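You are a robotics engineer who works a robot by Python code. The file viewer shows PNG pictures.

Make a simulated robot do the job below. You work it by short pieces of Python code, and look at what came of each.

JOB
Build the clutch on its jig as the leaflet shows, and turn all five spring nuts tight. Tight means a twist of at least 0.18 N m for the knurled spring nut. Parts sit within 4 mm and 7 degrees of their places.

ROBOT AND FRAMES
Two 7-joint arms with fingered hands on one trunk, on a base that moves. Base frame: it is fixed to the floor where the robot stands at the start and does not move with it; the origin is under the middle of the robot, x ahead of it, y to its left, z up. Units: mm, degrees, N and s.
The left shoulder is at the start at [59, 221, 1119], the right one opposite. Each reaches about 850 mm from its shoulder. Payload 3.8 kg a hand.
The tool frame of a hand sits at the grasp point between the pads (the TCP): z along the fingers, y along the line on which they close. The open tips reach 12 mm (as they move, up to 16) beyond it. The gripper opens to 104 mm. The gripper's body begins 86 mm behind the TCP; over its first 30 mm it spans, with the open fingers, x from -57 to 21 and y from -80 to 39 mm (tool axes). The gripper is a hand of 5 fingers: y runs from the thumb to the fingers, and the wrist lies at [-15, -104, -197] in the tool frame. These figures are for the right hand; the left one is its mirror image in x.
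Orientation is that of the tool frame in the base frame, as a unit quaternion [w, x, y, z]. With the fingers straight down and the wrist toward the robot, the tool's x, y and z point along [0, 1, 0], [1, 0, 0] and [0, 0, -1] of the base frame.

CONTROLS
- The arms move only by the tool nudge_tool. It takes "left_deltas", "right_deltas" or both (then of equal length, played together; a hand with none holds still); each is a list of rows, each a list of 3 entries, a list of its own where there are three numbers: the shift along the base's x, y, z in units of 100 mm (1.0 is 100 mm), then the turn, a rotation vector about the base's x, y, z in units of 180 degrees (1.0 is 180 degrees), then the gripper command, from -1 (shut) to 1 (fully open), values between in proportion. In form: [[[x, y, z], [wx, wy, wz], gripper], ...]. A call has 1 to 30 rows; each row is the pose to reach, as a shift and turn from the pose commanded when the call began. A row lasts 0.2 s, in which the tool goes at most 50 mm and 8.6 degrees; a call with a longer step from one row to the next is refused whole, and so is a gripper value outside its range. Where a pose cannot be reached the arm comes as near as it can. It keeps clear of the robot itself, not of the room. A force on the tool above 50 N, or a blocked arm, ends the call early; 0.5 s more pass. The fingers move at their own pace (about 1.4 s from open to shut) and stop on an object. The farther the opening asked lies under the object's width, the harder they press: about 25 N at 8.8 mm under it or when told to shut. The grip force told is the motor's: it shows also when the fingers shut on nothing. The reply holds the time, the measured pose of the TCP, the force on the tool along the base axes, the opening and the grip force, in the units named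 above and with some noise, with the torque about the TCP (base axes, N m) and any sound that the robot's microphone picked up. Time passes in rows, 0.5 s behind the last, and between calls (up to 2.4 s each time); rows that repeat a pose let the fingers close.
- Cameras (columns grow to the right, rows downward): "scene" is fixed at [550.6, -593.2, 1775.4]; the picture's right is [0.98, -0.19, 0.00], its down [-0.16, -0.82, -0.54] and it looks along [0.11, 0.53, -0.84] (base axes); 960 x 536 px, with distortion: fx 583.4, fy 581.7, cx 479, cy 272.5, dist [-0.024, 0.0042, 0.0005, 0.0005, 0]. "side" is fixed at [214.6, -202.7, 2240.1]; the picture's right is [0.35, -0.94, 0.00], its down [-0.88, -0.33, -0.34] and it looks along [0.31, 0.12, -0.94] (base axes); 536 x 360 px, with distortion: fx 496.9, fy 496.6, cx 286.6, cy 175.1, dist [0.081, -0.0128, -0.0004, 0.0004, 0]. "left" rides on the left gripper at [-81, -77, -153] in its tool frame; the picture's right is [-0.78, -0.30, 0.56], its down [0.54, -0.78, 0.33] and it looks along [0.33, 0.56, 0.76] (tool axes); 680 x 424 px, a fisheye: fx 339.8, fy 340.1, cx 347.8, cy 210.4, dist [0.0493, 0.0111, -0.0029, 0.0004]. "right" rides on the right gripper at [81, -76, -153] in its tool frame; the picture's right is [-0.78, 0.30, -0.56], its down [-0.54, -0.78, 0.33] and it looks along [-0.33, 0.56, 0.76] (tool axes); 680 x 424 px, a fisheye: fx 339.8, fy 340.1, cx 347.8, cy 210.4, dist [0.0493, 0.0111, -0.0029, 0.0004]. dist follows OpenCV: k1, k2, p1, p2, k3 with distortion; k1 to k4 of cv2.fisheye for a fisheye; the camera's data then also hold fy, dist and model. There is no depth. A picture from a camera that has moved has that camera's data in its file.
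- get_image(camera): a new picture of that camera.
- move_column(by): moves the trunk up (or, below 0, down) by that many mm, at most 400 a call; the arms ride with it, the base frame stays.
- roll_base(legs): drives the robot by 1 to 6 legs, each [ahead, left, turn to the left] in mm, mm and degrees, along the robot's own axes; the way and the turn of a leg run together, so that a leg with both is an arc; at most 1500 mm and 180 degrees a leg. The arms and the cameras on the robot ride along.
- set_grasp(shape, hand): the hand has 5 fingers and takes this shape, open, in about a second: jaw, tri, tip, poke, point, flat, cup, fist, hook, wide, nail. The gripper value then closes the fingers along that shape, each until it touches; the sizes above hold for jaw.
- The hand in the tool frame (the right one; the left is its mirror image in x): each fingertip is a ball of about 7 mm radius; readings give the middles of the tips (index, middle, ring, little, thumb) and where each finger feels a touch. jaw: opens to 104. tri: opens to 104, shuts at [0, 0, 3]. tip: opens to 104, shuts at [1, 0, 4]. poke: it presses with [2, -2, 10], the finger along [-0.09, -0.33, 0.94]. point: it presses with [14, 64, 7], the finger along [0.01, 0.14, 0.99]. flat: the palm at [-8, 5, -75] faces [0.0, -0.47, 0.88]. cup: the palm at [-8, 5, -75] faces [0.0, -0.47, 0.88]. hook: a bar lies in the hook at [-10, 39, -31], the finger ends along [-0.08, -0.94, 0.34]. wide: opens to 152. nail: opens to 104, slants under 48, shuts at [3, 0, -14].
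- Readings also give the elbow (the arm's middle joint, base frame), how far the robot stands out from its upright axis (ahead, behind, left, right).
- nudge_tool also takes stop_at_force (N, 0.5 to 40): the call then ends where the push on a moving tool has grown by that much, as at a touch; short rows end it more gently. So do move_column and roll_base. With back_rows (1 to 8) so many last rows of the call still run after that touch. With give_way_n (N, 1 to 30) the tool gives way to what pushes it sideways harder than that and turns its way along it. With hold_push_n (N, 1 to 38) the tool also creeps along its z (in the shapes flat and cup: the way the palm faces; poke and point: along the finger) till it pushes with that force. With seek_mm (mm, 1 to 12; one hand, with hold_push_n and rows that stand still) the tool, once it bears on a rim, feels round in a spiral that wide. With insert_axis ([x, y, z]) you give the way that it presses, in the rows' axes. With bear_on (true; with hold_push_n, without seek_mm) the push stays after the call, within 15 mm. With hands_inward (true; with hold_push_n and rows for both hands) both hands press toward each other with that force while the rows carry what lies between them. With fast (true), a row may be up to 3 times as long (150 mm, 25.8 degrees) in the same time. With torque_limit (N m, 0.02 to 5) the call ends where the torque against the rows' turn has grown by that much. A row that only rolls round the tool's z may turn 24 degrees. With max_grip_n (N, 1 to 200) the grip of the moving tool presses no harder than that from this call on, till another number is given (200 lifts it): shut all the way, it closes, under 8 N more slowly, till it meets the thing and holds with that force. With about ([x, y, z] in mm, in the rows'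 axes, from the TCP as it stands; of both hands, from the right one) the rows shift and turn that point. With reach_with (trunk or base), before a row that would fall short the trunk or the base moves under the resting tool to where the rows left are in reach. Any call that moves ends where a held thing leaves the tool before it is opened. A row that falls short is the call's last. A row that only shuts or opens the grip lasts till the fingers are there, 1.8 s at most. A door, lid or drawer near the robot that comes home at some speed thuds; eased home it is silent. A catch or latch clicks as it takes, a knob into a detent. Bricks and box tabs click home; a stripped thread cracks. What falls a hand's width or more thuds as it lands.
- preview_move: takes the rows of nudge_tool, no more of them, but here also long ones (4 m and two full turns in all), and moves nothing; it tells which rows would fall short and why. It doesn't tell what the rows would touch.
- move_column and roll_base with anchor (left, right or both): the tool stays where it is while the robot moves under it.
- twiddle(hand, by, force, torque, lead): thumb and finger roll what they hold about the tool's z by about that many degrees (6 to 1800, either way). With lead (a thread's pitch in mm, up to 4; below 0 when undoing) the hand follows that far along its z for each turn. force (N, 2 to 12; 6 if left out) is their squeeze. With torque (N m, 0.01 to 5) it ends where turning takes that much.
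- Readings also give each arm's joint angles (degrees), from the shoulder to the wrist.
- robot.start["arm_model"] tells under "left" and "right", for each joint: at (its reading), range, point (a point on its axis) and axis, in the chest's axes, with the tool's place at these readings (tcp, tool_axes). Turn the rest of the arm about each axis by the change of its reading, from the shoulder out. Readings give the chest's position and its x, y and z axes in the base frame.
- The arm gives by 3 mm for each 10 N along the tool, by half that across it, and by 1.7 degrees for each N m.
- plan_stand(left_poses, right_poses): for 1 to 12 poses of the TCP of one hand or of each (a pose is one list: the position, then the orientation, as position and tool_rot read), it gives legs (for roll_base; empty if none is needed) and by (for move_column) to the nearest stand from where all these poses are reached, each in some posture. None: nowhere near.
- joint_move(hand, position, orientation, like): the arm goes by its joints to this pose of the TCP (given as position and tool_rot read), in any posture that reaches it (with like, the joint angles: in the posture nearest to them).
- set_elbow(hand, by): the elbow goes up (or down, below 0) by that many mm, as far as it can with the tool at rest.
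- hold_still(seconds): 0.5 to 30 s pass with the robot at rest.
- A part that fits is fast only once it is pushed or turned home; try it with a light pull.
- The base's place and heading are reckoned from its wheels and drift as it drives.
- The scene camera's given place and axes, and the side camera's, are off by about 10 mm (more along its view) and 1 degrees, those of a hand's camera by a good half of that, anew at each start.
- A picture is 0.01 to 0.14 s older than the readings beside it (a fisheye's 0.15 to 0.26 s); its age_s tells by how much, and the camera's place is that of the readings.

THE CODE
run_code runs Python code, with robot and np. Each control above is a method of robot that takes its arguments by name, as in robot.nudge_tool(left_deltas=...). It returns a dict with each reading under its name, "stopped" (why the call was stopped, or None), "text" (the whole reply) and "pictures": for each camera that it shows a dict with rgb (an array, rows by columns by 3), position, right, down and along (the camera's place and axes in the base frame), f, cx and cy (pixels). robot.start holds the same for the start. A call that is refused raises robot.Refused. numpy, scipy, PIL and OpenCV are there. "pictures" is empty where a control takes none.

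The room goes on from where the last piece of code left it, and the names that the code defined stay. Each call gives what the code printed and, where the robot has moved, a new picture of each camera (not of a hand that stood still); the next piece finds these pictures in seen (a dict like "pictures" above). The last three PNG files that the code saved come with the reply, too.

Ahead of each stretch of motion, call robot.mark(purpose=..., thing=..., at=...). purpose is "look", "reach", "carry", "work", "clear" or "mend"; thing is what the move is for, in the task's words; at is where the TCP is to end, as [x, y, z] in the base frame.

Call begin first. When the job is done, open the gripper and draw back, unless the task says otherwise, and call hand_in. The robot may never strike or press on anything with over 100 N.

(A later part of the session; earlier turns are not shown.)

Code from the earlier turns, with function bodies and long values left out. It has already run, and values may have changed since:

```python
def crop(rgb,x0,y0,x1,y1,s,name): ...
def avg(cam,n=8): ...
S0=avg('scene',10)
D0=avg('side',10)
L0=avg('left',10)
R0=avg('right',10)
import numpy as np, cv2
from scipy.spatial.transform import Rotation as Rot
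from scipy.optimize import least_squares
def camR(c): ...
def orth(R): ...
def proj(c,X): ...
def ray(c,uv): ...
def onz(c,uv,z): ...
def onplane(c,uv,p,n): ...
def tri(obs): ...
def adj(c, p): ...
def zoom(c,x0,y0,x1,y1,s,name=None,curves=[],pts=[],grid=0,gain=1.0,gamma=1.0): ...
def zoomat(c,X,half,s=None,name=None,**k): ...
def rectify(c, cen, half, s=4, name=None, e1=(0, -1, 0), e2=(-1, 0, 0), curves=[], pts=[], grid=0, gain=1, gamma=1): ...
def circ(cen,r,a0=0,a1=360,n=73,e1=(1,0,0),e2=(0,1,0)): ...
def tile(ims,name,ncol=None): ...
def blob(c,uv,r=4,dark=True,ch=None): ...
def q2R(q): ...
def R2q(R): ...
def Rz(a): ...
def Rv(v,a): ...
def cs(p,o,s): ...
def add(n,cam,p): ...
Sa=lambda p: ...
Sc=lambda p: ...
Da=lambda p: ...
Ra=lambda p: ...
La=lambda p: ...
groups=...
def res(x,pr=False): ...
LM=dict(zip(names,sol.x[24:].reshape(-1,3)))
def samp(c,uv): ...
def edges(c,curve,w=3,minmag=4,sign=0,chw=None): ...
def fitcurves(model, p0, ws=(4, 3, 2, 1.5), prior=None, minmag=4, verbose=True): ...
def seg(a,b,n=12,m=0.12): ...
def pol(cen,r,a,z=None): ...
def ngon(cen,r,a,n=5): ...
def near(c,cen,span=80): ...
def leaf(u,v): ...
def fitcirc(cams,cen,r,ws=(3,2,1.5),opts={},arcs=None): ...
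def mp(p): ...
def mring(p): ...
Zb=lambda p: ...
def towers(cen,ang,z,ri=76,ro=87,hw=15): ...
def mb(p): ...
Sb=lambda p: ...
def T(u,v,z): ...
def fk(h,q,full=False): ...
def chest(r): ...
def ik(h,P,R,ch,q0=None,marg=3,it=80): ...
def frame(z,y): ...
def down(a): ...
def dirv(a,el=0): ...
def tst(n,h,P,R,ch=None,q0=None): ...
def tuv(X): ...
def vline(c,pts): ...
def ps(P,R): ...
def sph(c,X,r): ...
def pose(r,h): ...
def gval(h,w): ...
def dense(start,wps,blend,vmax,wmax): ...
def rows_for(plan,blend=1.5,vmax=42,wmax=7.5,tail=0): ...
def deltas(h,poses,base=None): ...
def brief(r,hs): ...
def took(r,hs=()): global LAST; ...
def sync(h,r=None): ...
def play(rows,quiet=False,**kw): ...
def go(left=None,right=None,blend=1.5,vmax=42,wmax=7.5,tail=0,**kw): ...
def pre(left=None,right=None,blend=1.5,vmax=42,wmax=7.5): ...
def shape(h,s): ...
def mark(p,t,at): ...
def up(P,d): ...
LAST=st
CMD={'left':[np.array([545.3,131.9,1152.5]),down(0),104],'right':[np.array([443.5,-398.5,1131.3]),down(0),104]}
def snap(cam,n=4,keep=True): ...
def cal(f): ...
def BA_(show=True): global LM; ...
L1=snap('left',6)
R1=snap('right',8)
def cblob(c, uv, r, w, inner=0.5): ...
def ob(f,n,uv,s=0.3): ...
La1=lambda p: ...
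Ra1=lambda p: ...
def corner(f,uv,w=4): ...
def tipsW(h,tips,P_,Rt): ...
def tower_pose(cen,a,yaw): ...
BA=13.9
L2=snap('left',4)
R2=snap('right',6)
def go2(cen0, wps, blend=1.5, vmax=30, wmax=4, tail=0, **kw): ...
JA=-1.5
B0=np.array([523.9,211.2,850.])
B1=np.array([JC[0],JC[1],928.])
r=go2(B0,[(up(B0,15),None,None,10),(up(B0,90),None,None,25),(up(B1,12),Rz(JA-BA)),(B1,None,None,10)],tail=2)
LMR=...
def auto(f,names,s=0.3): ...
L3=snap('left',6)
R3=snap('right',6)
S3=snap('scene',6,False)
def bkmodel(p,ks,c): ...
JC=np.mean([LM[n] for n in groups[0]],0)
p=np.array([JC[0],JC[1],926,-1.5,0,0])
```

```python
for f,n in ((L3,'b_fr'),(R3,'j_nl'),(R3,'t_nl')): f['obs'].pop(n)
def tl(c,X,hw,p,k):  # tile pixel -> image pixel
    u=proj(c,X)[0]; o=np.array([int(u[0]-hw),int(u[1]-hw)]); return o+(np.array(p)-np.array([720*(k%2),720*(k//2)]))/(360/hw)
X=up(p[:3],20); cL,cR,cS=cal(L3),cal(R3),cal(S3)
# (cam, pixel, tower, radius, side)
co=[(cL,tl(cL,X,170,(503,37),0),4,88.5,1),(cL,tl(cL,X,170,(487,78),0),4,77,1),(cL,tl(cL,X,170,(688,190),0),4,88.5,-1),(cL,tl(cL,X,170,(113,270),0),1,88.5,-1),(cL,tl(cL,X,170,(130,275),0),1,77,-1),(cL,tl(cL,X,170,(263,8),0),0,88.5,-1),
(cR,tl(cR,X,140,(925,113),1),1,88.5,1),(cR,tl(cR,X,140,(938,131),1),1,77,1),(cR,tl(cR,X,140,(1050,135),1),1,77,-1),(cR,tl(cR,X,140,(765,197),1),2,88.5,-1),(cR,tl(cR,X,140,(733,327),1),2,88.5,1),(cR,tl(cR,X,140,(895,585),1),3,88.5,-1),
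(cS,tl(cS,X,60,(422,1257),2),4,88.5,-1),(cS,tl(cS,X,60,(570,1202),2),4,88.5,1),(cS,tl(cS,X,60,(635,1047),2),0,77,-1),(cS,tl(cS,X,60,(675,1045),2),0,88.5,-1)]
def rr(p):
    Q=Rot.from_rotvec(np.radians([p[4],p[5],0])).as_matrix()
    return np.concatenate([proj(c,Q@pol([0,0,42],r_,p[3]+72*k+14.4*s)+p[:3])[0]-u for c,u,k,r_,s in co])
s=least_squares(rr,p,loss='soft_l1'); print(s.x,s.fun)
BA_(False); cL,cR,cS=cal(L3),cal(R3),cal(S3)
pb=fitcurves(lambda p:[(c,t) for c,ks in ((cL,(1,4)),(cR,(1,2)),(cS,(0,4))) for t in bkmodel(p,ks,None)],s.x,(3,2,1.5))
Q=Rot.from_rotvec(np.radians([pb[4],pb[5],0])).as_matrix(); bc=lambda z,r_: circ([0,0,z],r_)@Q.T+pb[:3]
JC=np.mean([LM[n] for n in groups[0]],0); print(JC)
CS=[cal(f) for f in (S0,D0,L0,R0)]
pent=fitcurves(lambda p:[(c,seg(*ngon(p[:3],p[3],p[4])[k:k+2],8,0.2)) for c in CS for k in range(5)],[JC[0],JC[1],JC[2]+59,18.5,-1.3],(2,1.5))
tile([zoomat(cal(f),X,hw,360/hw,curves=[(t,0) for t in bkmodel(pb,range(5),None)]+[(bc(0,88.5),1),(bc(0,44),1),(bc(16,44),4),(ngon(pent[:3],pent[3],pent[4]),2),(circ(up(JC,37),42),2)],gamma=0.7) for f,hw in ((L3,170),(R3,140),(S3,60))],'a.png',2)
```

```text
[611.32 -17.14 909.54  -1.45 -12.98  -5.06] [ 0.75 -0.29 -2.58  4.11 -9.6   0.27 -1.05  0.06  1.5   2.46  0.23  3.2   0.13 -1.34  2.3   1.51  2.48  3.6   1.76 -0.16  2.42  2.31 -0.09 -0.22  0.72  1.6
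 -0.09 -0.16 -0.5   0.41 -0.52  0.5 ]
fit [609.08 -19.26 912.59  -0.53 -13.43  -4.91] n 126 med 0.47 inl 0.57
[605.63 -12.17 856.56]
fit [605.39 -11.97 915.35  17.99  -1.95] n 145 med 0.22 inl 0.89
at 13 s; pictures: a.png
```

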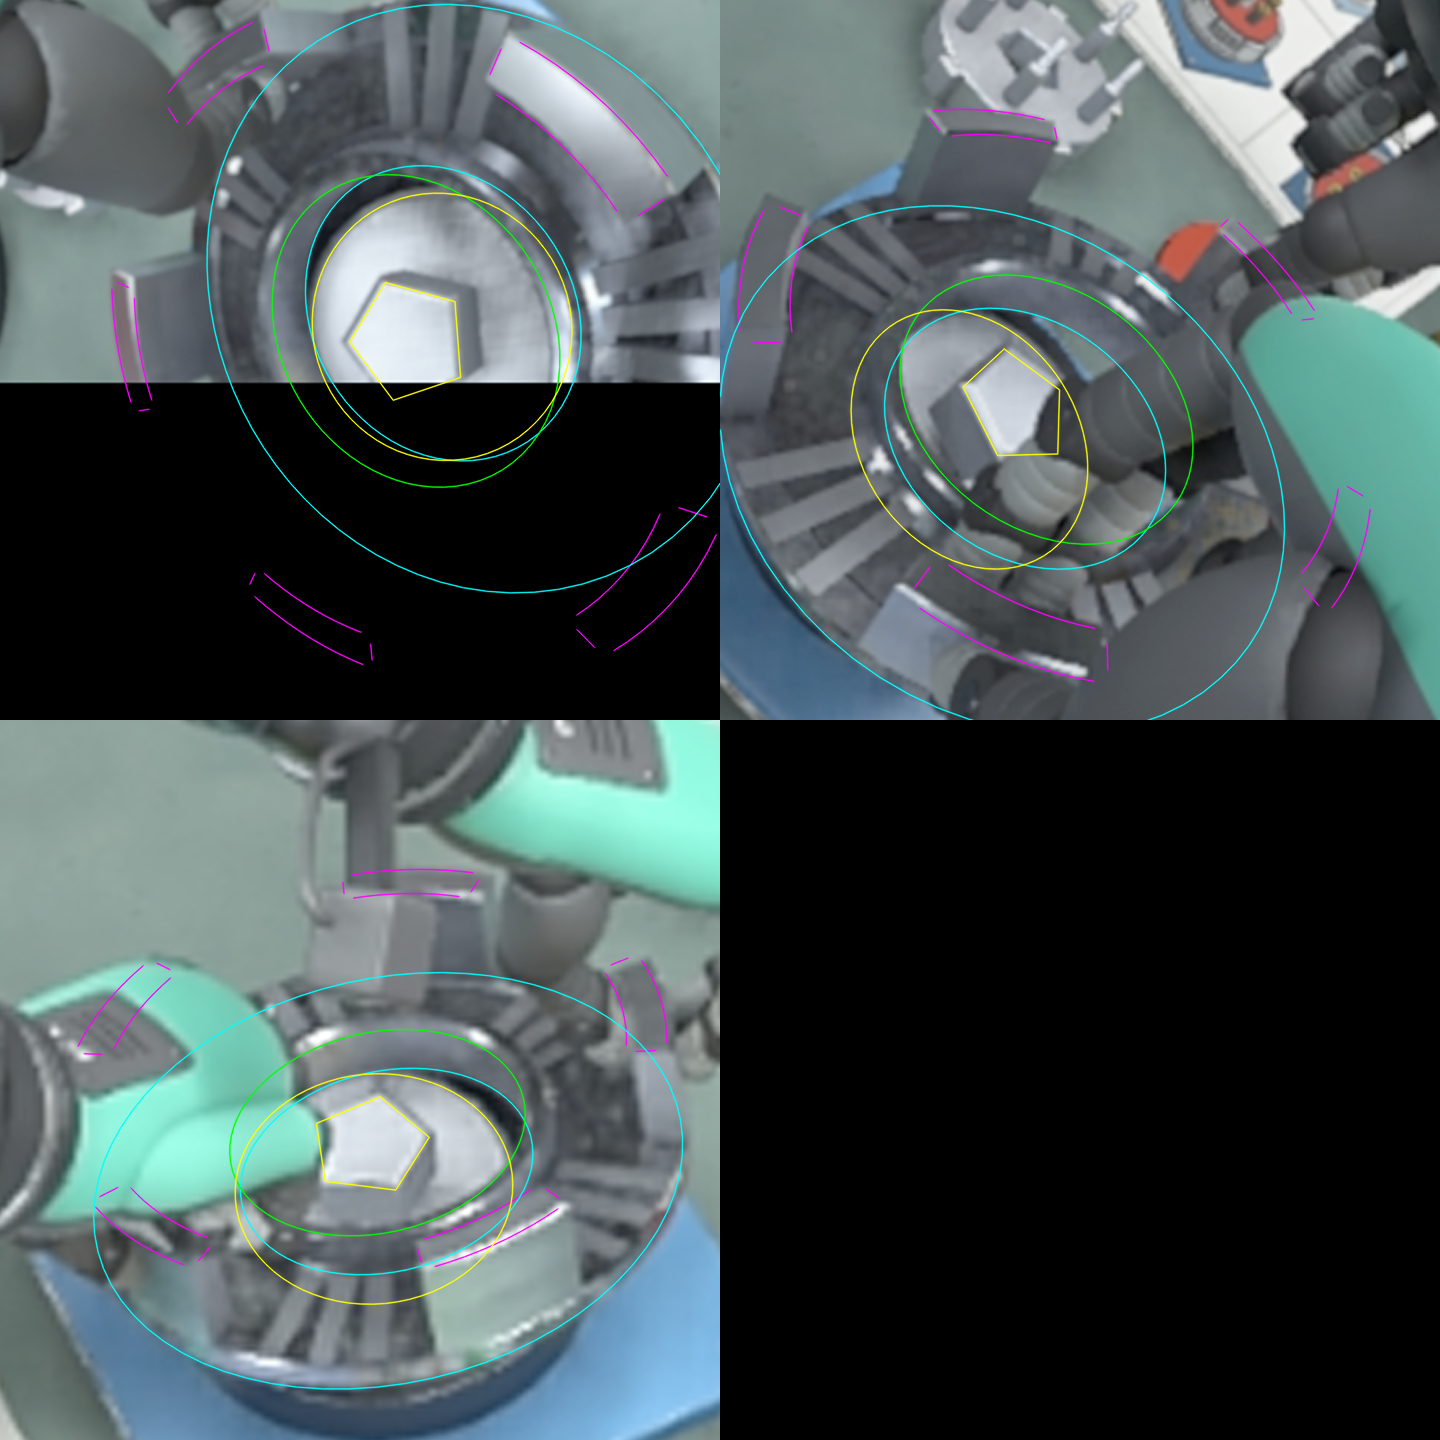

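```python
JA=-1.7
Qb=Rot.from_rotvec(np.radians([pb[4],pb[5],0])).as_matrix()
mark('carry','clutch basket',pol([JC[0],JC[1],910],82.7,JA))
r=go2(pb[:3],[([605.5,-12.1,906],Rz(JA-pb[3])@Qb.T,None,8)],wmax=2.5,tail=2)
L4=snap('left',6); R4=snap('right',6); S4=snap('scene',6,False)
p=np.array([605.5,-12.1,906,JA,0,0]); X=up(p[:3],20)
def showbk(pb,fs):
    Q=Rot.from_rotvec(np.radians([pb[4],pb[5],0])).as_matrix(); bc=lambda z,r_: circ([0,0,z],r_)@Q.T+pb[:3]
    tile([zoomat(cal(f),X,hw,360/hw,curves=[(t,0) for t in bkmodel(pb,range(5),None)]+[(bc(0,88.5),1),(bc(0,44),1),(bc(16,44),4),(ngon(pent[:3],pent[3],pent[4]),2),(circ(up(JC,37),42),2)],gamma=0.7) for f,hw in zip(fs,(170,140,60))],'a.png',2)
showbk(p,(L4,R4,S4))
```

```text
t=15.4 stop=None
 left: P=[685.  -19.8 944.7] dP=[-0.35 -0.27 -0.81] dR=[ 0.23 -0.07 -0.04] F=[-0.4, -1.0, -5.3] M=[0.02, -0.1, 0.0] w=10.1 gf=25.0 q=[97, -6, -74, 41, 46, -82, 38] el=[348, 163, 1109]
 right: P=[533.7 -62.  946.7] dP=[-0.04 -0.6  -1.24] dR=[-0.07  0.26 -0.09] F=[2.5, 0.0, -5.7] M=[0.03, 0.01, -0.04] w=9.1 gf=25.0 q=[64, 41, -45, 108, 67, -73, 23] el=[262, -394, 1002]
  left_mean force: [-0.84, -0.98, -5.38]
  left_touch: [[-7.1, 7.8, 3.9], [8.6, 7.1, 3.1], None, None, [-1.5, -5.0, 0.7]]
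  right_mean force: [1.39, -0.14, -5.82]
  right_touch: [[8.8, 8.6, 3.1], [-8.0, 7.8, 3.9], None, None, [-0.2, -5.2, 1.7]]
  left joints allow a turn about the tool's z of: [50.0, -20.0]
  right joints allow a turn about the tool's z of: [90.0, -120.0]
at 15 s; pictures: scene, right, left, side, a.png
```

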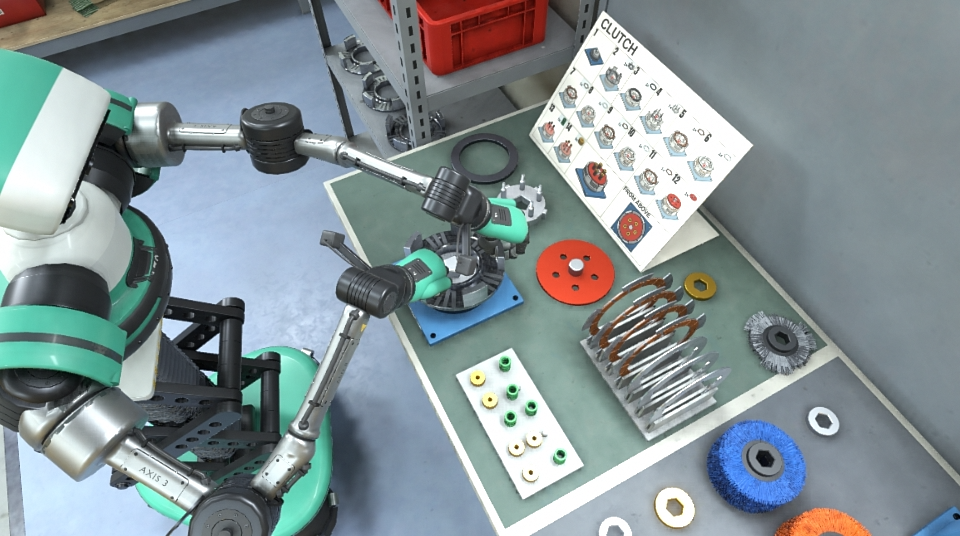

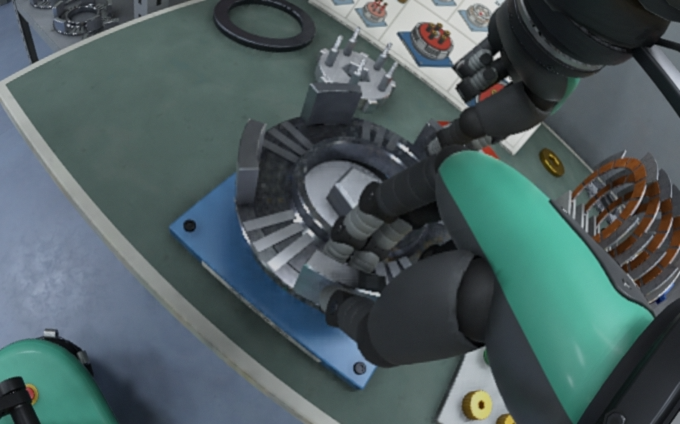

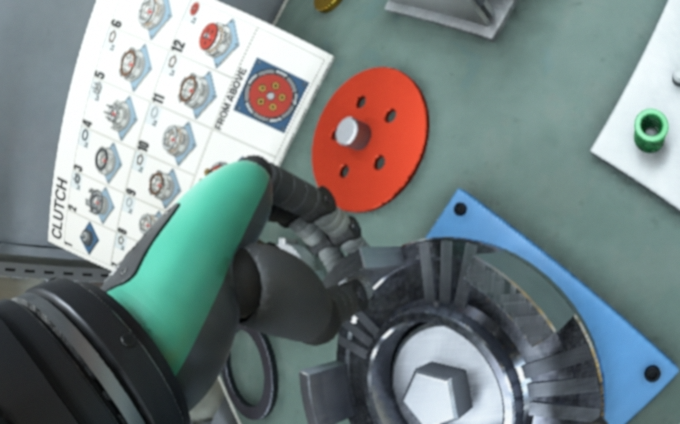

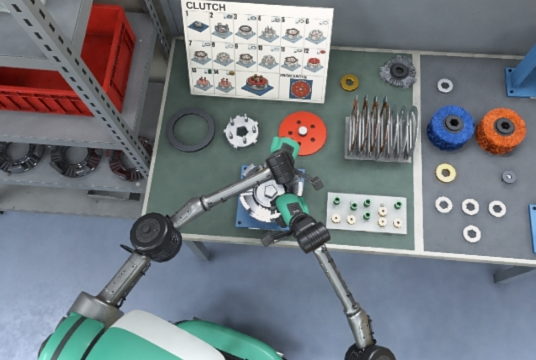

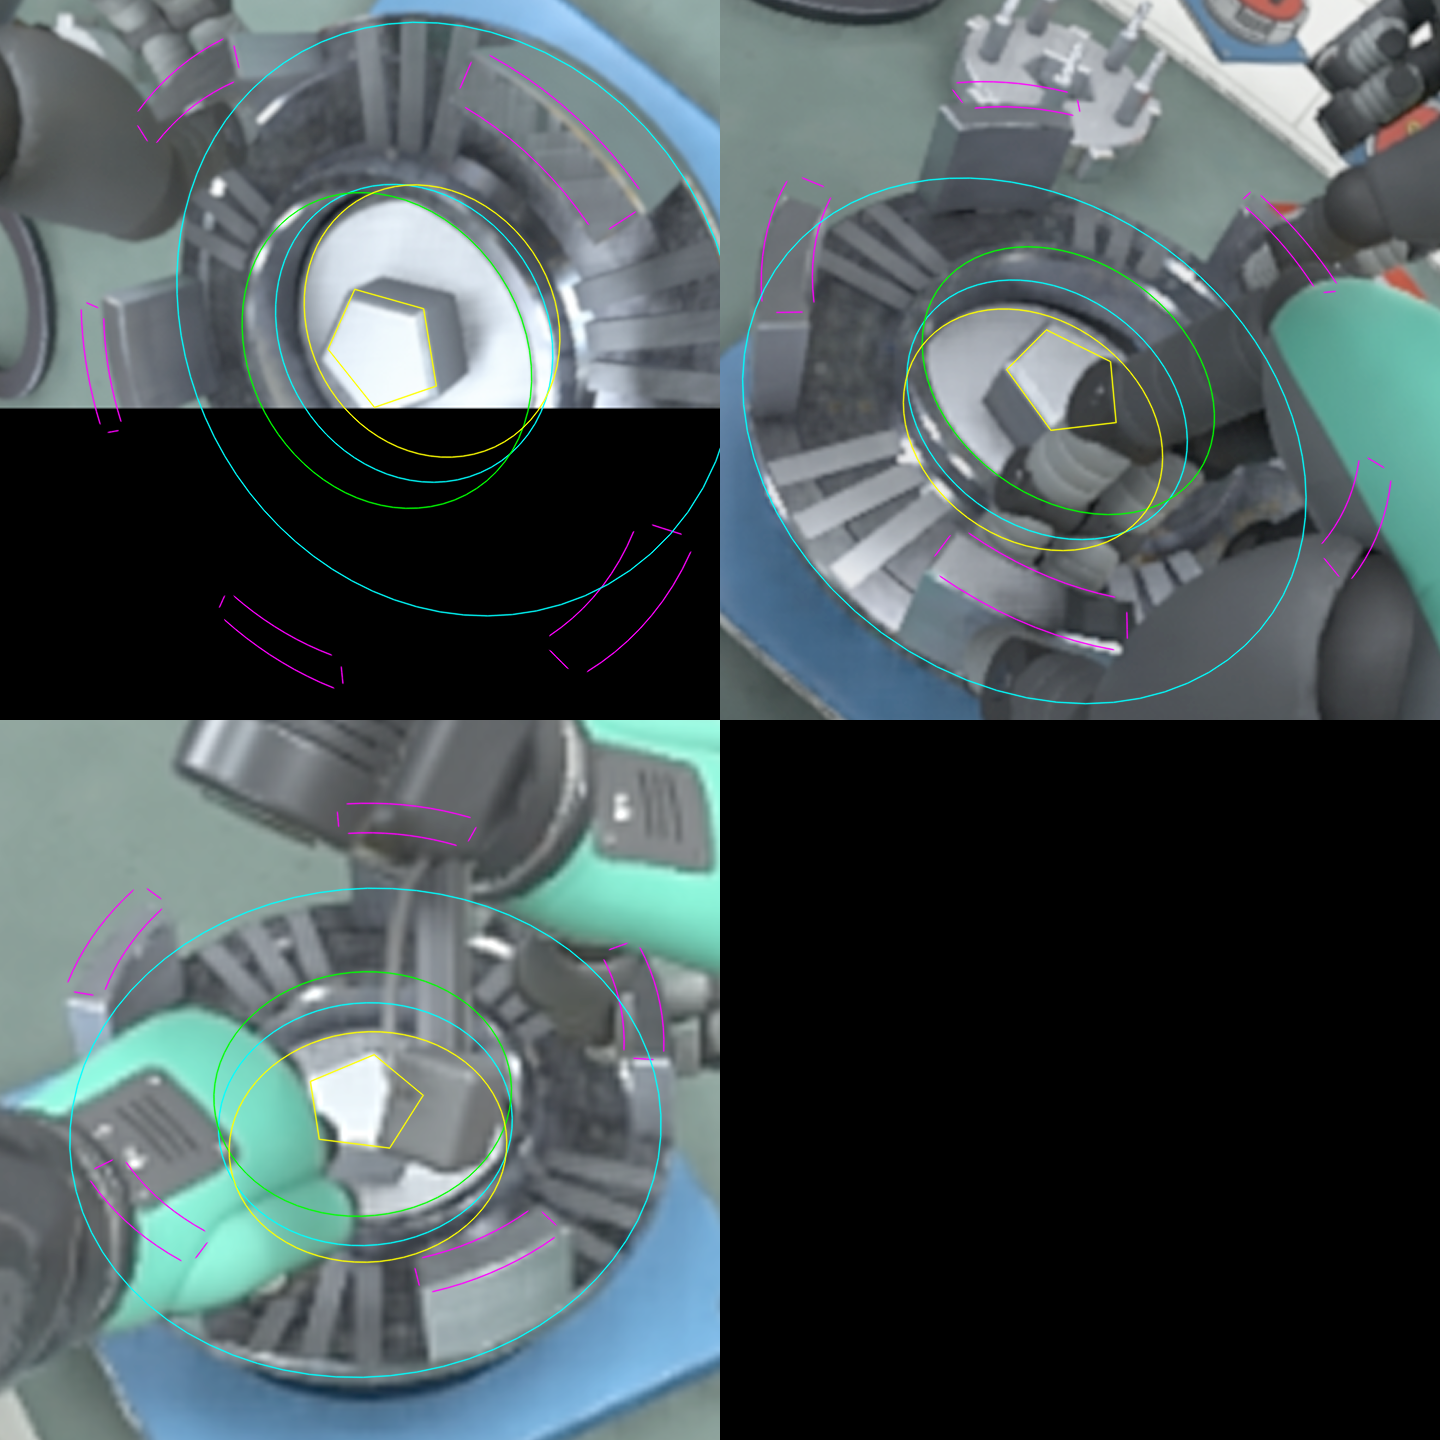

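```python
auto(L4,['b_fr','b_nr','j_fr','t_fl','h1','h3','h4','h5','l_br','ic_red']); auto(R4,['b_nl','b_nr','mat_nl','n1','gw','ic_nut'])
cL,cR,cS=cal(L4),cal(R4),cal(S4)
co=[(cL,tl(cL,X,170,(105,300),0),1,88.5,-1),(cL,tl(cL,X,170,(118,305),0),1,77,-1),(cL,tl(cL,X,170,(647,210),0),4,88.5,-1),(cL,tl(cL,X,170,(598,243),0),4,77,-1),(cL,tl(cL,X,170,(232,32),0),0,88.5,-1),
(cR,tl(cR,X,140,(943,106),1),1,88.5,1),(cR,tl(cR,X,140,(955,127),1),1,77,1),(cR,tl(cR,X,140,(1068,130),1),1,77,-1),(cR,tl(cR,X,140,(785,197),1),2,88.5,-1),(cR,tl(cR,X,140,(757,322),1),2,88.5,1),(cR,tl(cR,X,140,(808,322),1),2,77,1),(cR,tl(cR,X,140,(928,575),1),3,88.5,-1),(cR,tl(cR,X,140,(1122,652),1),3,88.5,1),
(cS,tl(cS,X,60,(425,1290),2),4,88.5,-1),(cS,tl(cS,X,60,(571,1235),2),4,88.5,1),(cS,tl(cS,X,60,(630,1062),2),0,77,-1),(cS,tl(cS,X,60,(670,1060),2),0,88.5,-1),(cS,tl(cS,X,60,(67,1000),2),2,88.5,1),(cS,tl(cS,X,60,(105,1003),2),2,77,1)]
BA_(); co=[({id(cL):cal(L4),id(cR):cal(R4),id(cS):cal(S4)}[id(a[0])],)+a[1:] for a in co]
s=least_squares(rr,p,loss='soft_l1'); print(s.x,s.fun); pb=s.x
JC=np.mean([LM[n] for n in groups[0]],0)
CS=[cal(f) for f in (S0,D0,L0,R0)]
pent=fitcurves(lambda p:[(c,seg(*ngon(p[:3],p[3],p[4])[k:k+2],8,0.2)) for c in CS for k in range(5)],[JC[0],JC[1],JC[2]+59,18.5,-1.3],(2,1.5))
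showbk(pb,(L4,R4,S4))
```

```text
b_fr [-0.7  3.5]; b_nr [-1.6  3.7]; j_fr [0. 0.]; t_fl [ 0. -0.]; h1 [-0.3  2.7]; h3 [-0.5  2.3]; h4 [-0.1  2.8]; h5 [-0.2  2.9]; l_br [-1.1  1.2]; ic_red [-1.2  2. ]; 
b_nl [-0.6 -0. ]; b_nr [0.4 0.6]; mat_nl [-0.7  0.6]; n1 [1.4 0.5]; gw [ 0.4 -0.4]; ic_nut [-0.   1.9]; 
  out 11 left j_fr [-0.39  2.35]
  out 11 left t_fl [-0.31  2.62]
scene [ 0.83  3.44 -4.77  0.63 -0.75  0.25] +- [2.64 2.78 2.78 0.13 0.12 0.12]
side [ 3.04  0.81 -9.64  0.34  0.07 -0.25] +- [4.38 4.59 3.07 0.18 0.17 0.12]
left [-2.87 -2.61 -5.82 -0.37 -0.01  0.44] +- [1.6  1.75 1.82 0.12 0.11 0.12]
right [ 3.3  -3.65 13.12 -0.24 -0.15  0.11] +- [1.6  1.39 1.78 0.12 0.1  0.11]
frame devs [[-0.12  0.3  -0.54  0.02 -0.03  0.01]
 [ 0.4  -1.59 -0.03  0.19  0.07  0.  ]
 [-0.07 -0.78  0.03  0.05 -0.01  0.01]
 [-0.36  0.01  0.27  0.16 -0.05  0.05]]
jig [604.8  -12.27 861.19] +- [1.89 1.49 1.9 ]
[605.65 -14.01 905.8   -1.76  -2.3   -0.51] [-3.67 -0.06  0.52  2.13 -1.19  0.4  -2.18  0.13  2.03  4.49 -0.73 -0.84  2.07  0.34  2.07  1.1   1.11 -0.97  1.45  2.65  1.46  2.02 -2.08 -1.26  0.8   0.47
 -0.34  1.01 -1.1  -0.23 -0.82  0.28 -0.85  0.97  0.33  0.57  0.23  1.05]
fit [604.6  -12.13 919.87  17.96  -2.04] n 146 med 0.21 inl 0.88
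at 15 s; pictures: a.png
```

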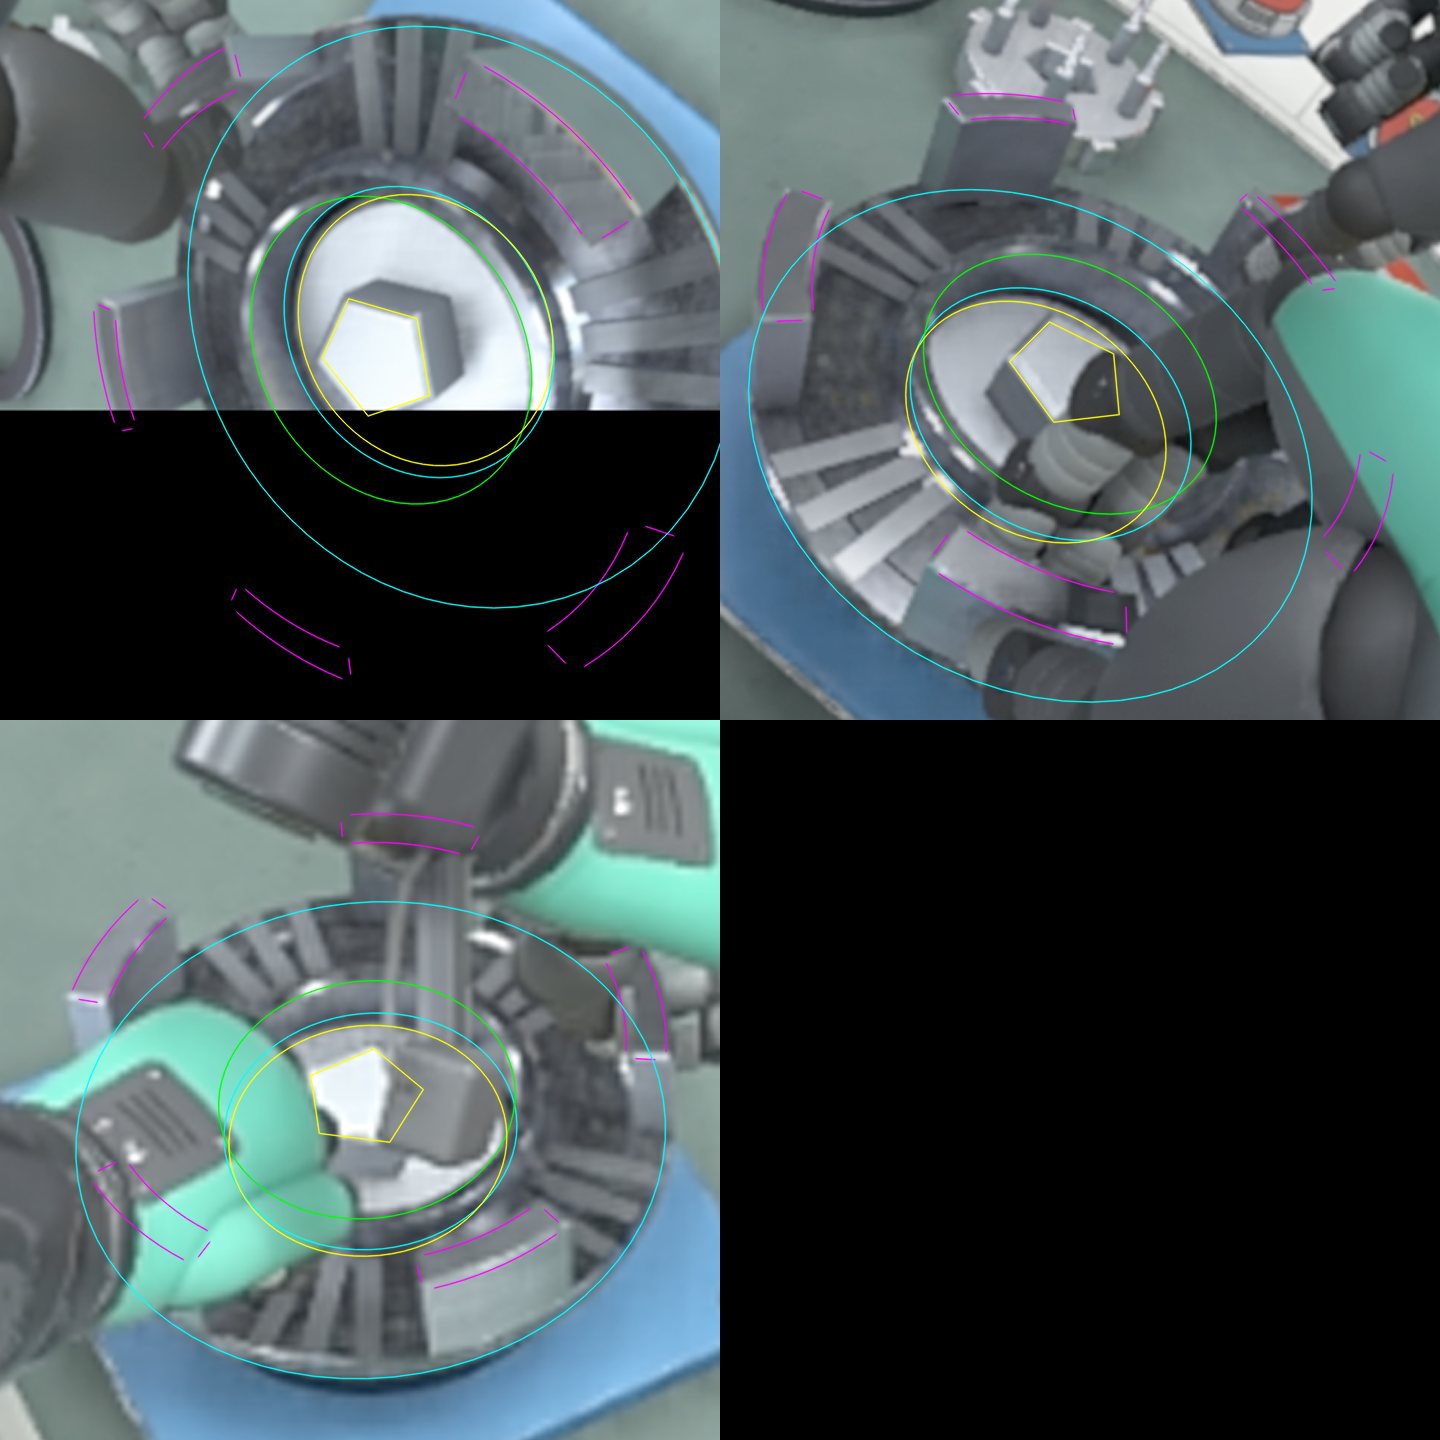

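```python
for n in ('j_fr','t_fl'): L4['obs'].pop(n)
FSIG=[0.6,0.12]
Qb=Rot.from_rotvec(np.radians([pb[4],pb[5],0])).as_matrix()
mark('carry','clutch basket',pol([JC[0],JC[1],917],82.7,JA))
r=go2(pb[:3],[([604.7,-12.2,903.5],Qb.T,None,4),([604.7,-12.2,874],None,None,4.5)],blend=0.5,wmax=2.5,stop_at_force=8)
```

```text
t=17.5 stop=stopped in row 8 (left hand): the force on the tool changed by as much as was asked; the commanded pose now lies on the row's line, as far along as the tool got
 left: P=[685.7 -19.1 922.8] dP=[ 0.96  0.2  10.05] dR=[-0.08  0.17  0.13] F=[-2.7, -0.4, -5.7] M=[0.03, -0.06, 0.0] w=10.2 gf=24.9 q=[98, -7, -83, 38, 52, -79, 39] el=[345, 155, 1113]
 right: P=[534.2 -61.6 922.1] dP=[ 1.05 -0.35  7.27] dR=[ 0.07  0.42 -0.27] F=[2.1, 2.1, -8.3] M=[0.05, 0.0, -0.06] w=9.4 gf=25.2 q=[60, 42, -45, 108, 67, -69, 22] el=[252, -402, 985]
  left_touch: [[-7.7, 7.5, 3.9], [8.7, 6.4, 3.4], None, None, [-1.3, -4.7, 1.5]]
  right_touch: [[9.2, 7.9, 3.2], [-7.3, 7.8, 2.9], None, None, [1.1, -4.7, 1.8]]
  left joints allow a turn about the tool's z of: [40.0, -20.0]
  right joints allow a turn about the tool's z of: [90.0, -120.0]
  stopped in row 8 (left hand): the force on the tool changed by as much as was asked; the commanded pose now lies on the row's line, as far along as the tool got
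at 17 s; pictures: scene, right, left, side
```

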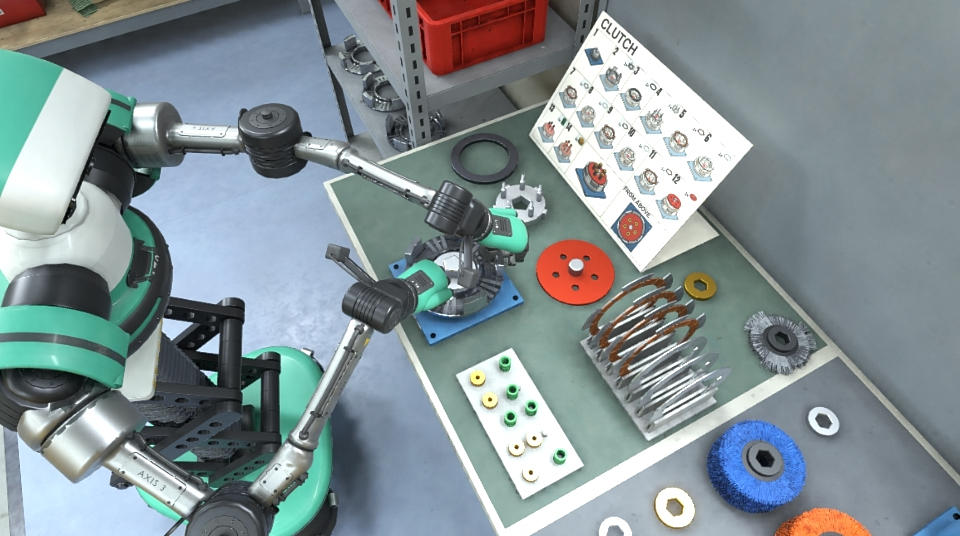

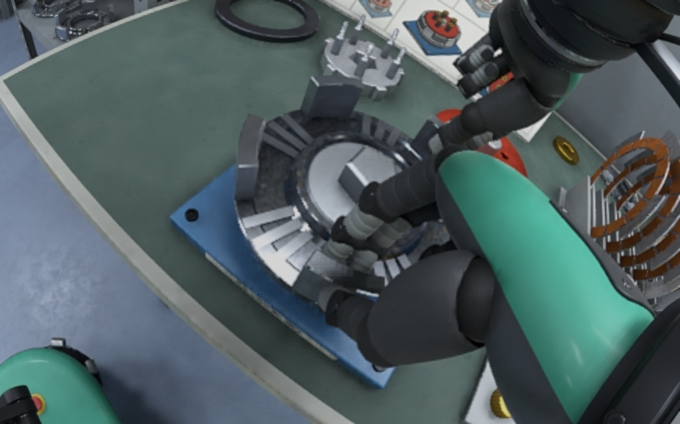

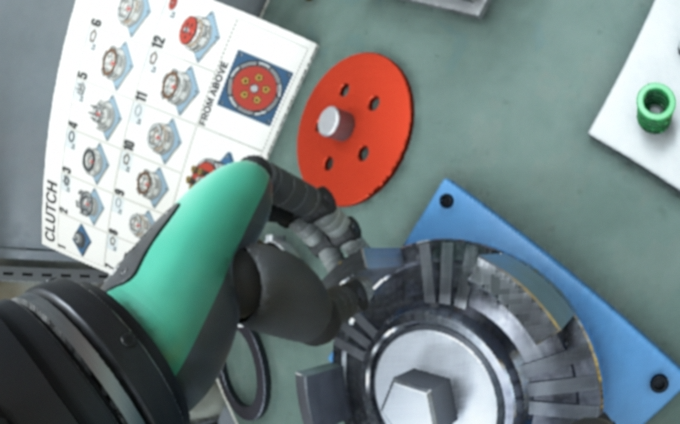

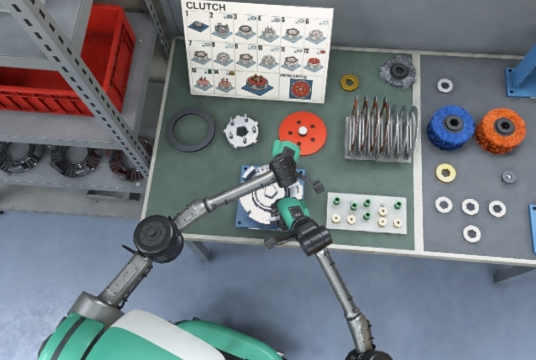

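```python
r=go(left=[(up(CMD['left'][0],-2.5),None,0,3)],right=[(up(CMD['right'][0],-2.5),None,0,3)],blend=0.1,tail=1)
WAIT_R=np.array([540,-220,1000.])
mark('clear','clutch basket',up(CMD['left'][0],60))
r=go(left=[(None,None,34)],right=[(None,None,34)],blend=0.1,tail=1,quiet=True)
r=go(left=[(up(CMD['left'][0],45),None,36,20),([665,60,1000],down(0),60)],right=[(up(CMD['right'][0],45),None,36,20),(WAIT_R,down(50),36)])
r=shape('left','nail'); print(r['left_fingertips'])
```

```text
t=18.0 stop=None
 left: P=[684.5 -18.5 922.5] dP=[-1.2  0.6  2.2] dR=[-0.02 -0.3  -0.2 ] F=[-3.4, -1.2, -1.6] M=[0.05, -0.07, -0.03] w=10.2 gf=24.5 q=[98, -7, -83, 38, 52, -79, 39] el=[347, 155, 1114]
 right: P=[532.1 -61.9 920.9] dP=[-2.1 -0.3  1.3] dR=[ 0.06 -0.17  0.08] F=[4.2, 1.6, -6.2] M=[0.07, -0.03, -0.04] w=9.5 gf=25.0 q=[60, 42, -45, 108, 67, -68, 22] el=[253, -401, 988]
  left_touch: [[-7.9, 6.9, 3.3], [8.0, 6.9, 3.1], None, None, [-1.2, -5.2, 1.6]]
  right_touch: [[9.0, 7.7, 3.4], [-7.0, 8.2, 3.8], None, None, [0.0, -5.0, 1.7]]
  left joints allow a turn about the tool's z of: [40.0, -20.0]
  right joints allow a turn about the tool's z of: [90.0, -120.0]
t=22.9 stop=None
 left: P=[663.8  61.4 999. ] dP=[-1.2  1.4 -1. ] dR=[ 0.24 -0.41  0.  ] F=[-0.2, 0.9, -1.1] M=[-0.01, -0.01, 0.01] w=58.7 gf=0.0 q=[101, 24, -78, 76, 59, -78, 52] el=[338, 313, 1131]
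 right: P=[ 539.7 -223.3 1005.5] dP=[-0.3 -3.3  5.5] dR=[ 0.18 -0.19  0.74] F=[0.9, -0.8, -0.4] M=[0.02, 0.04, 0.02] w=34.9 gf=0.1 q=[69, 55, -36, 101, 86, -84, -15] el=[229, -450, 1044]
  left joints allow a turn about the tool's z of: [80.0, -70.0]
  right joints allow a turn about the tool's z of: [200.0, -140.0]
[[-1.0, 57.6, 1.9], [9.4, -3.3, -45.3], [24.6, -7.1, -55.0], [37.1, -7.5, -61.8], [-0.1, -58.9, 1.2]]
at 24 s; pictures: scene, right, left, side
```

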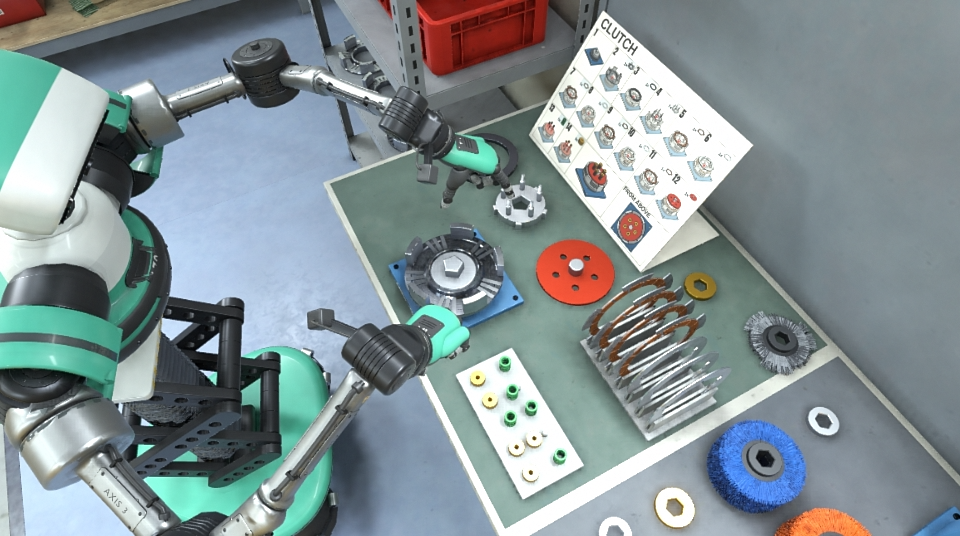

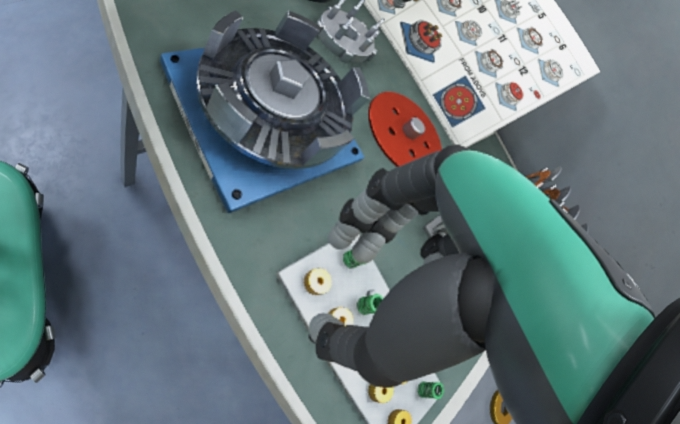

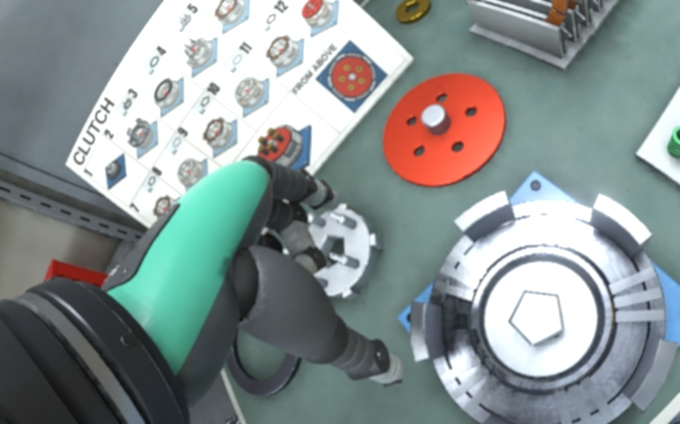

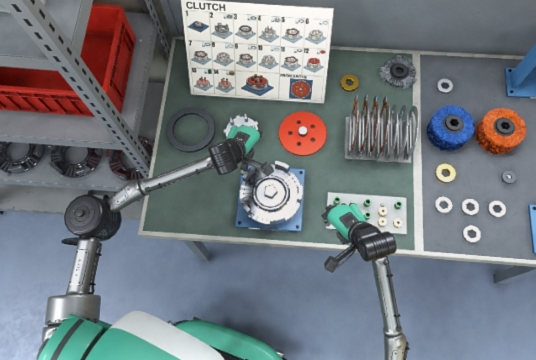

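```python
brief(LAST,('left','right'))
def auto(f,names,s=0.3):
    c=cal(f)
    for n in names:
        u0=proj(c,LM[n])[0]; d=np.linalg.norm(LM[n]-c['position'])
        try:
            if n[:2] in ('j_','t_','l_','ma'):
                u=corner(f,u0,4); ss=0.7
                if np.abs(u-u0).max()<1e-3: continue
            else:
                rad,w=LMR[n] if n in LMR else LMR[n[0]]; u=cblob(f,u0,rad*c['f']/d*1.1+2,w); ss=s if n!='gw' else 0.6
        except Exception as e: continue
        print(n,np.round(u-u0,1),end='; '); ob(f,n,u,ss)
    print()
L5=snap('left',5); R5=snap('right',6); S5=snap('scene',6,False); D5=snap('side',6,False)
auto(L5,['b_fr','j_fr','t_fl','h1','h3','h4','h5','l_br','gw','l_tl']); auto(R5,['b_nl','b_nr','b_fr','j_nr','j_fr','n1','n5','t_nl','ic_red','l_br','l_tr','h1','h5'])
BA_(); JC=np.mean([LM[n] for n in groups[0]],0)
cL,cR,cS,cD=cal(L5),cal(R5),cal(S5),cal(D5)
CS=[cal(f) for f in (S0,D0,L0,R0)]+[cL,cR]
pent=fitcurves(lambda p:[(c,seg(*ngon(p[:3],p[3],p[4])[k:k+2],8,0.2)) for c in CS for k in range(5)],[JC[0],JC[1],JC[2]+59,18.5,-1.3],(2,1.5))
bk=fitcurves(lambda p:[(c,t) for c in (cL,cR,cS) for t in towers(p[:2],p[2],p[3],p[4],p[5],p[6])],[JC[0],JC[1],-1.7,JC[2]+61,77,88.5,14.4],(4,3,2,1.5))
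cv=[(t,0) for t in towers(bk[:2],*bk[2:])]+[(circ([*bk[:2],bk[3]-42],88.5),1),(circ([*bk[:2],bk[3]-31],88.5),4),(ngon(pent[:3],pent[3],pent[4]),2),(circ(up(JC,37),42),2)]
tile([zoomat(c,up(JC,45),hw,360/hw,curves=cv,gamma=g) for c,hw,g in ((cL,140,1.3),(cR,100,0.7),(cS,60,0.7),(cD,40,1.3))],'a.png',2)
```

```text
t=23.8 stop=None
 left: P=[664.1  61.2 999.2] dP=[-0.9  1.2 -0.8] dR=[ 0.24 -0.41  0.  ] F=[-0.4, -0.3, 0.2] M=[0.01, -0.01, -0.02] w=91.6 gf=0.0 q=[101, 24, -78, 76, 59, -79, 52] el=[338, 313, 1131]
 right: P=[ 539.8 -222.  1004.2] dP=[-0.2 -2.   4.2] dR=[ 0.07 -0.15  0.48] F=[-0.5, -0.1, -0.5] M=[-0.02, 0.02, 0.0] w=34.9 gf=0.0 q=[69, 54, -36, 101, 86, -84, -14] el=[230, -450, 1044]
b_fr [-0.2  1. ]; j_fr [-0.6  2.5]; t_fl [-0.5  2.3]; h1 [0.1 1.2]; h3 [-1.2  4.7]; h4 [0.1 1.3]; h5 [0.1 1.3]; l_br [-0.   0.7]; gw [-0.1  3. ]; l_tl [0.1 1.2]; 
b_nl [-2.7 -1.6]; b_nr [-3.2 -1.1]; b_fr [-1.8 -1.7]; j_nr [-2.6 -0.5]; n1 [-2.4 -0.7]; n5 [-1.2  0. ]; t_nl [-2.4 -0.3]; ic_red [-0.5 -2.2]; l_tr [-0.2 -2.2]; h1 [-1.7 -1.2]; h5 [-1.7 -1.5]; 
  out 13 left h3 [ 0.78 -3.  ]
scene [-2.01  4.41 -5.61  0.57 -0.65  0.39] +- [2.49 2.74 2.87 0.13 0.12 0.12]
side [ 1.93  2.69 -8.71  0.33  0.19 -0.1 ] +- [4.26 4.64 3.24 0.18 0.17 0.11]
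left [-0.8  -2.3  -7.42 -0.16  0.07  0.53] +- [1.63 1.55 2.19 0.13 0.12 0.12]
right [ 3.75 -1.69 12.53 -0.37 -0.1   0.27] +- [1.53 1.35 2.14 0.13 0.1  0.11]
frame devs [[-0.42 -1.01 -0.39  0.01 -0.   -0.01]
 [-0.43  0.19 -0.03  0.25 -0.05  0.06]
 [-0.1  -0.12 -0.29  0.18  0.02  0.02]
 [ 0.46  0.13  1.23 -0.11  0.05  0.09]]
jig [603.44 -14.73 861.68] +- [1.71 1.49 2.35]
fit [603.22 -14.75 920.84  17.99  -1.82] n 218 med 0.27 inl 0.8
fit [604.12 -15.51  -2.12 928.    77.73  89.2   14.34] n 375 med 0.35 inl 0.72
at 27 s; pictures: a.png
```

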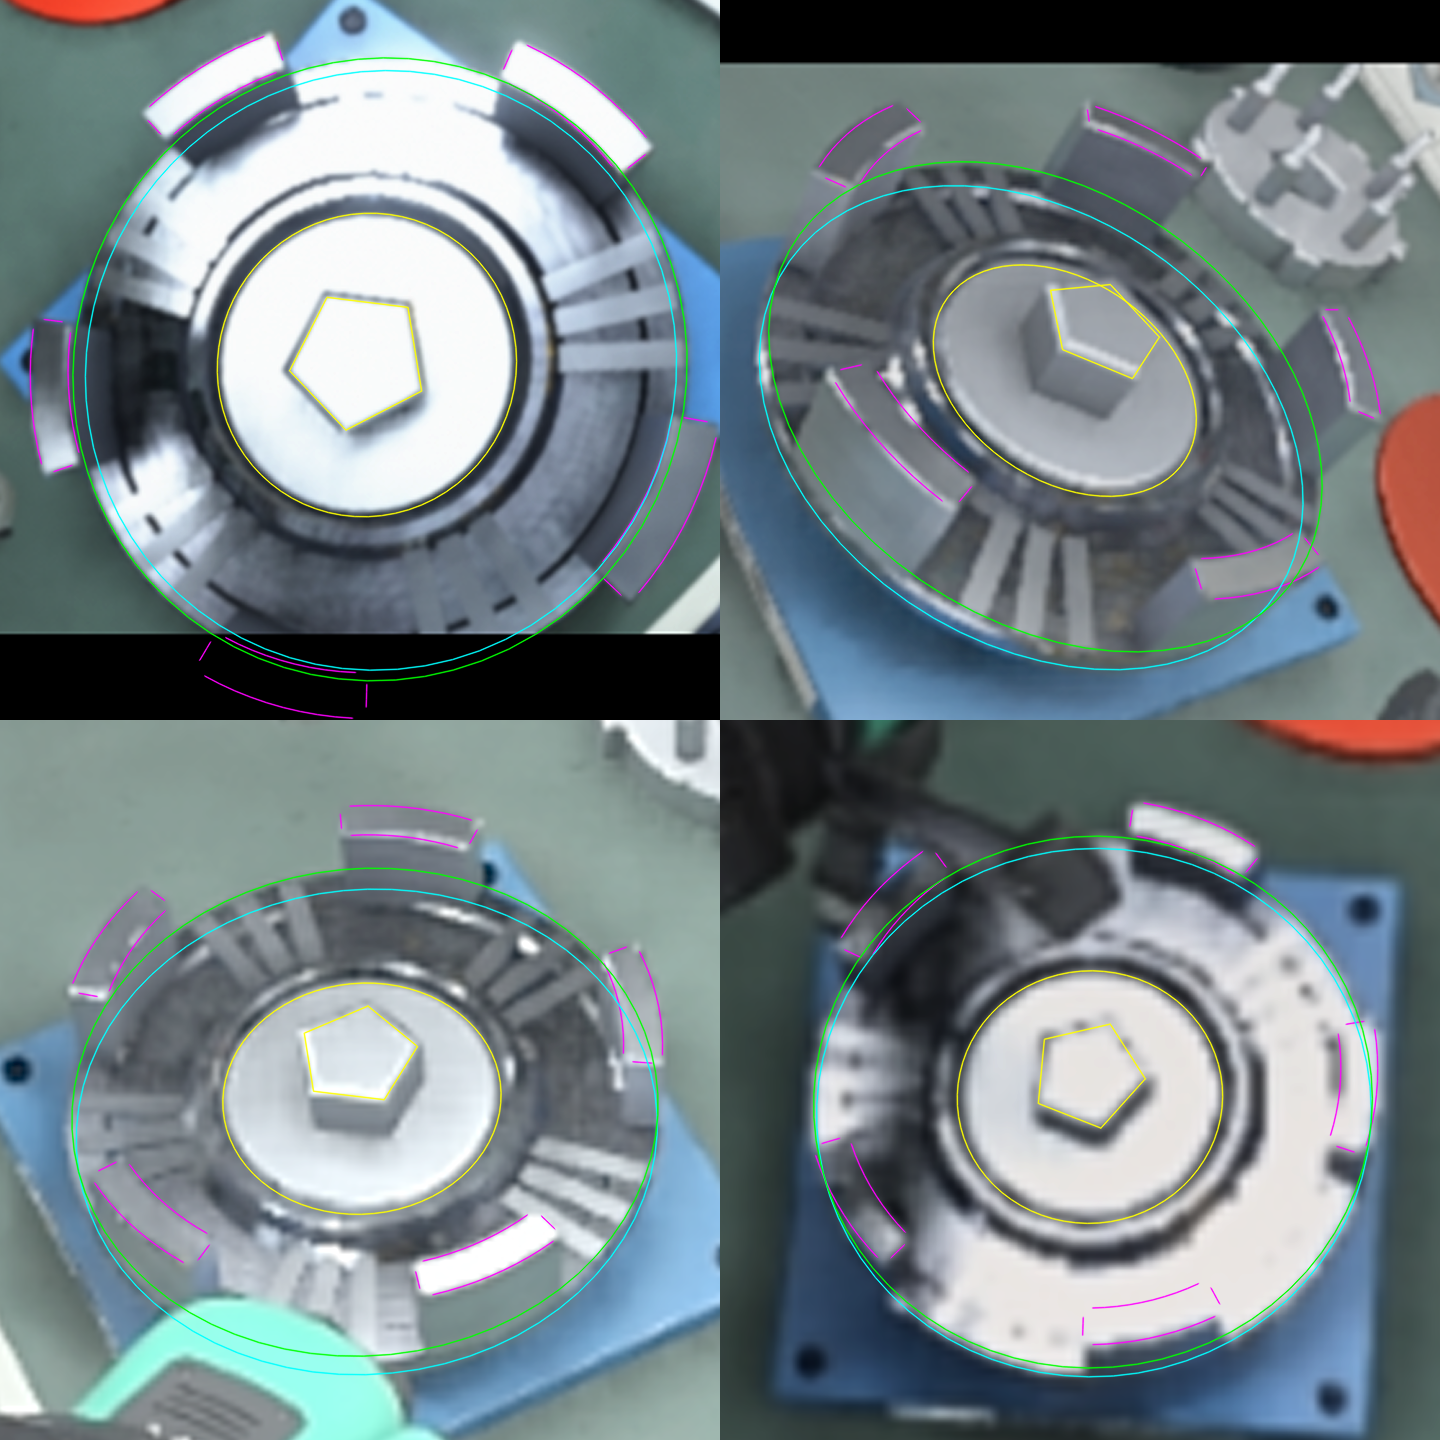

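```python
L5['obs'].pop('h3'); BA_(False); JC=np.mean([LM[n] for n in groups[0]],0)
pre_f=[S0,D0,L0,R0,L1,L2,R1]
cs_=[cal(f) for f in pre_f]
def mj(p):
    o=[]
    for c in cs_[:4]:
        a,b=near(c,JC,80)
        o+=[(c,circ([JC[0],JC[1],p[0]],p[1],a+180,b+180,40))]
    for c in cs_[4:6]: o+=[(c,circ([JC[0],JC[1],p[0]],p[1],30,130,40))]
    return o
d=fitcurves(mj,[882,66],(4,3,2,1.5))
cv=[(circ([*JC[:2],d[0]],d[1]),0),(circ([*JC[:2],JC[2]-2.5],d[1]),1),(circ([*JC[:2],d[0]],42),1),(circ([*JC[:2],JC[2]+37],42),2)]
tile([zoomat(c,up(JC,25),hw,360/hw,curves=cv,gamma=g) for c,hw,g in ((cs_[3],60,0.7),(cs_[0],45,0.8),(cs_[2],65,1))]+[zoom(cs_[5],560,30,680,270,3,curves=cv)],'a.png',2)
cL,cR,cS=cal(L5),cal(R5),cal(S5)
pb=fitcurves(lambda p:[(c,t) for c in (cL,cR,cS) for t in bkmodel(p,range(5),None)],[604,-15,886,-2,0,0],(3,2,1.5))
zoom(cR,170,60,370,215,7,'b.png',gamma=0.6,grid=10);
```

```text
fit [884.1   66.88] n 217 med 0.41 inl 0.62
fit [603.81 -15.43 887.25  -2.05   0.68   0.38] n 368 med 0.43 inl 0.67
at 27 s; pictures: a.png, b.png
```

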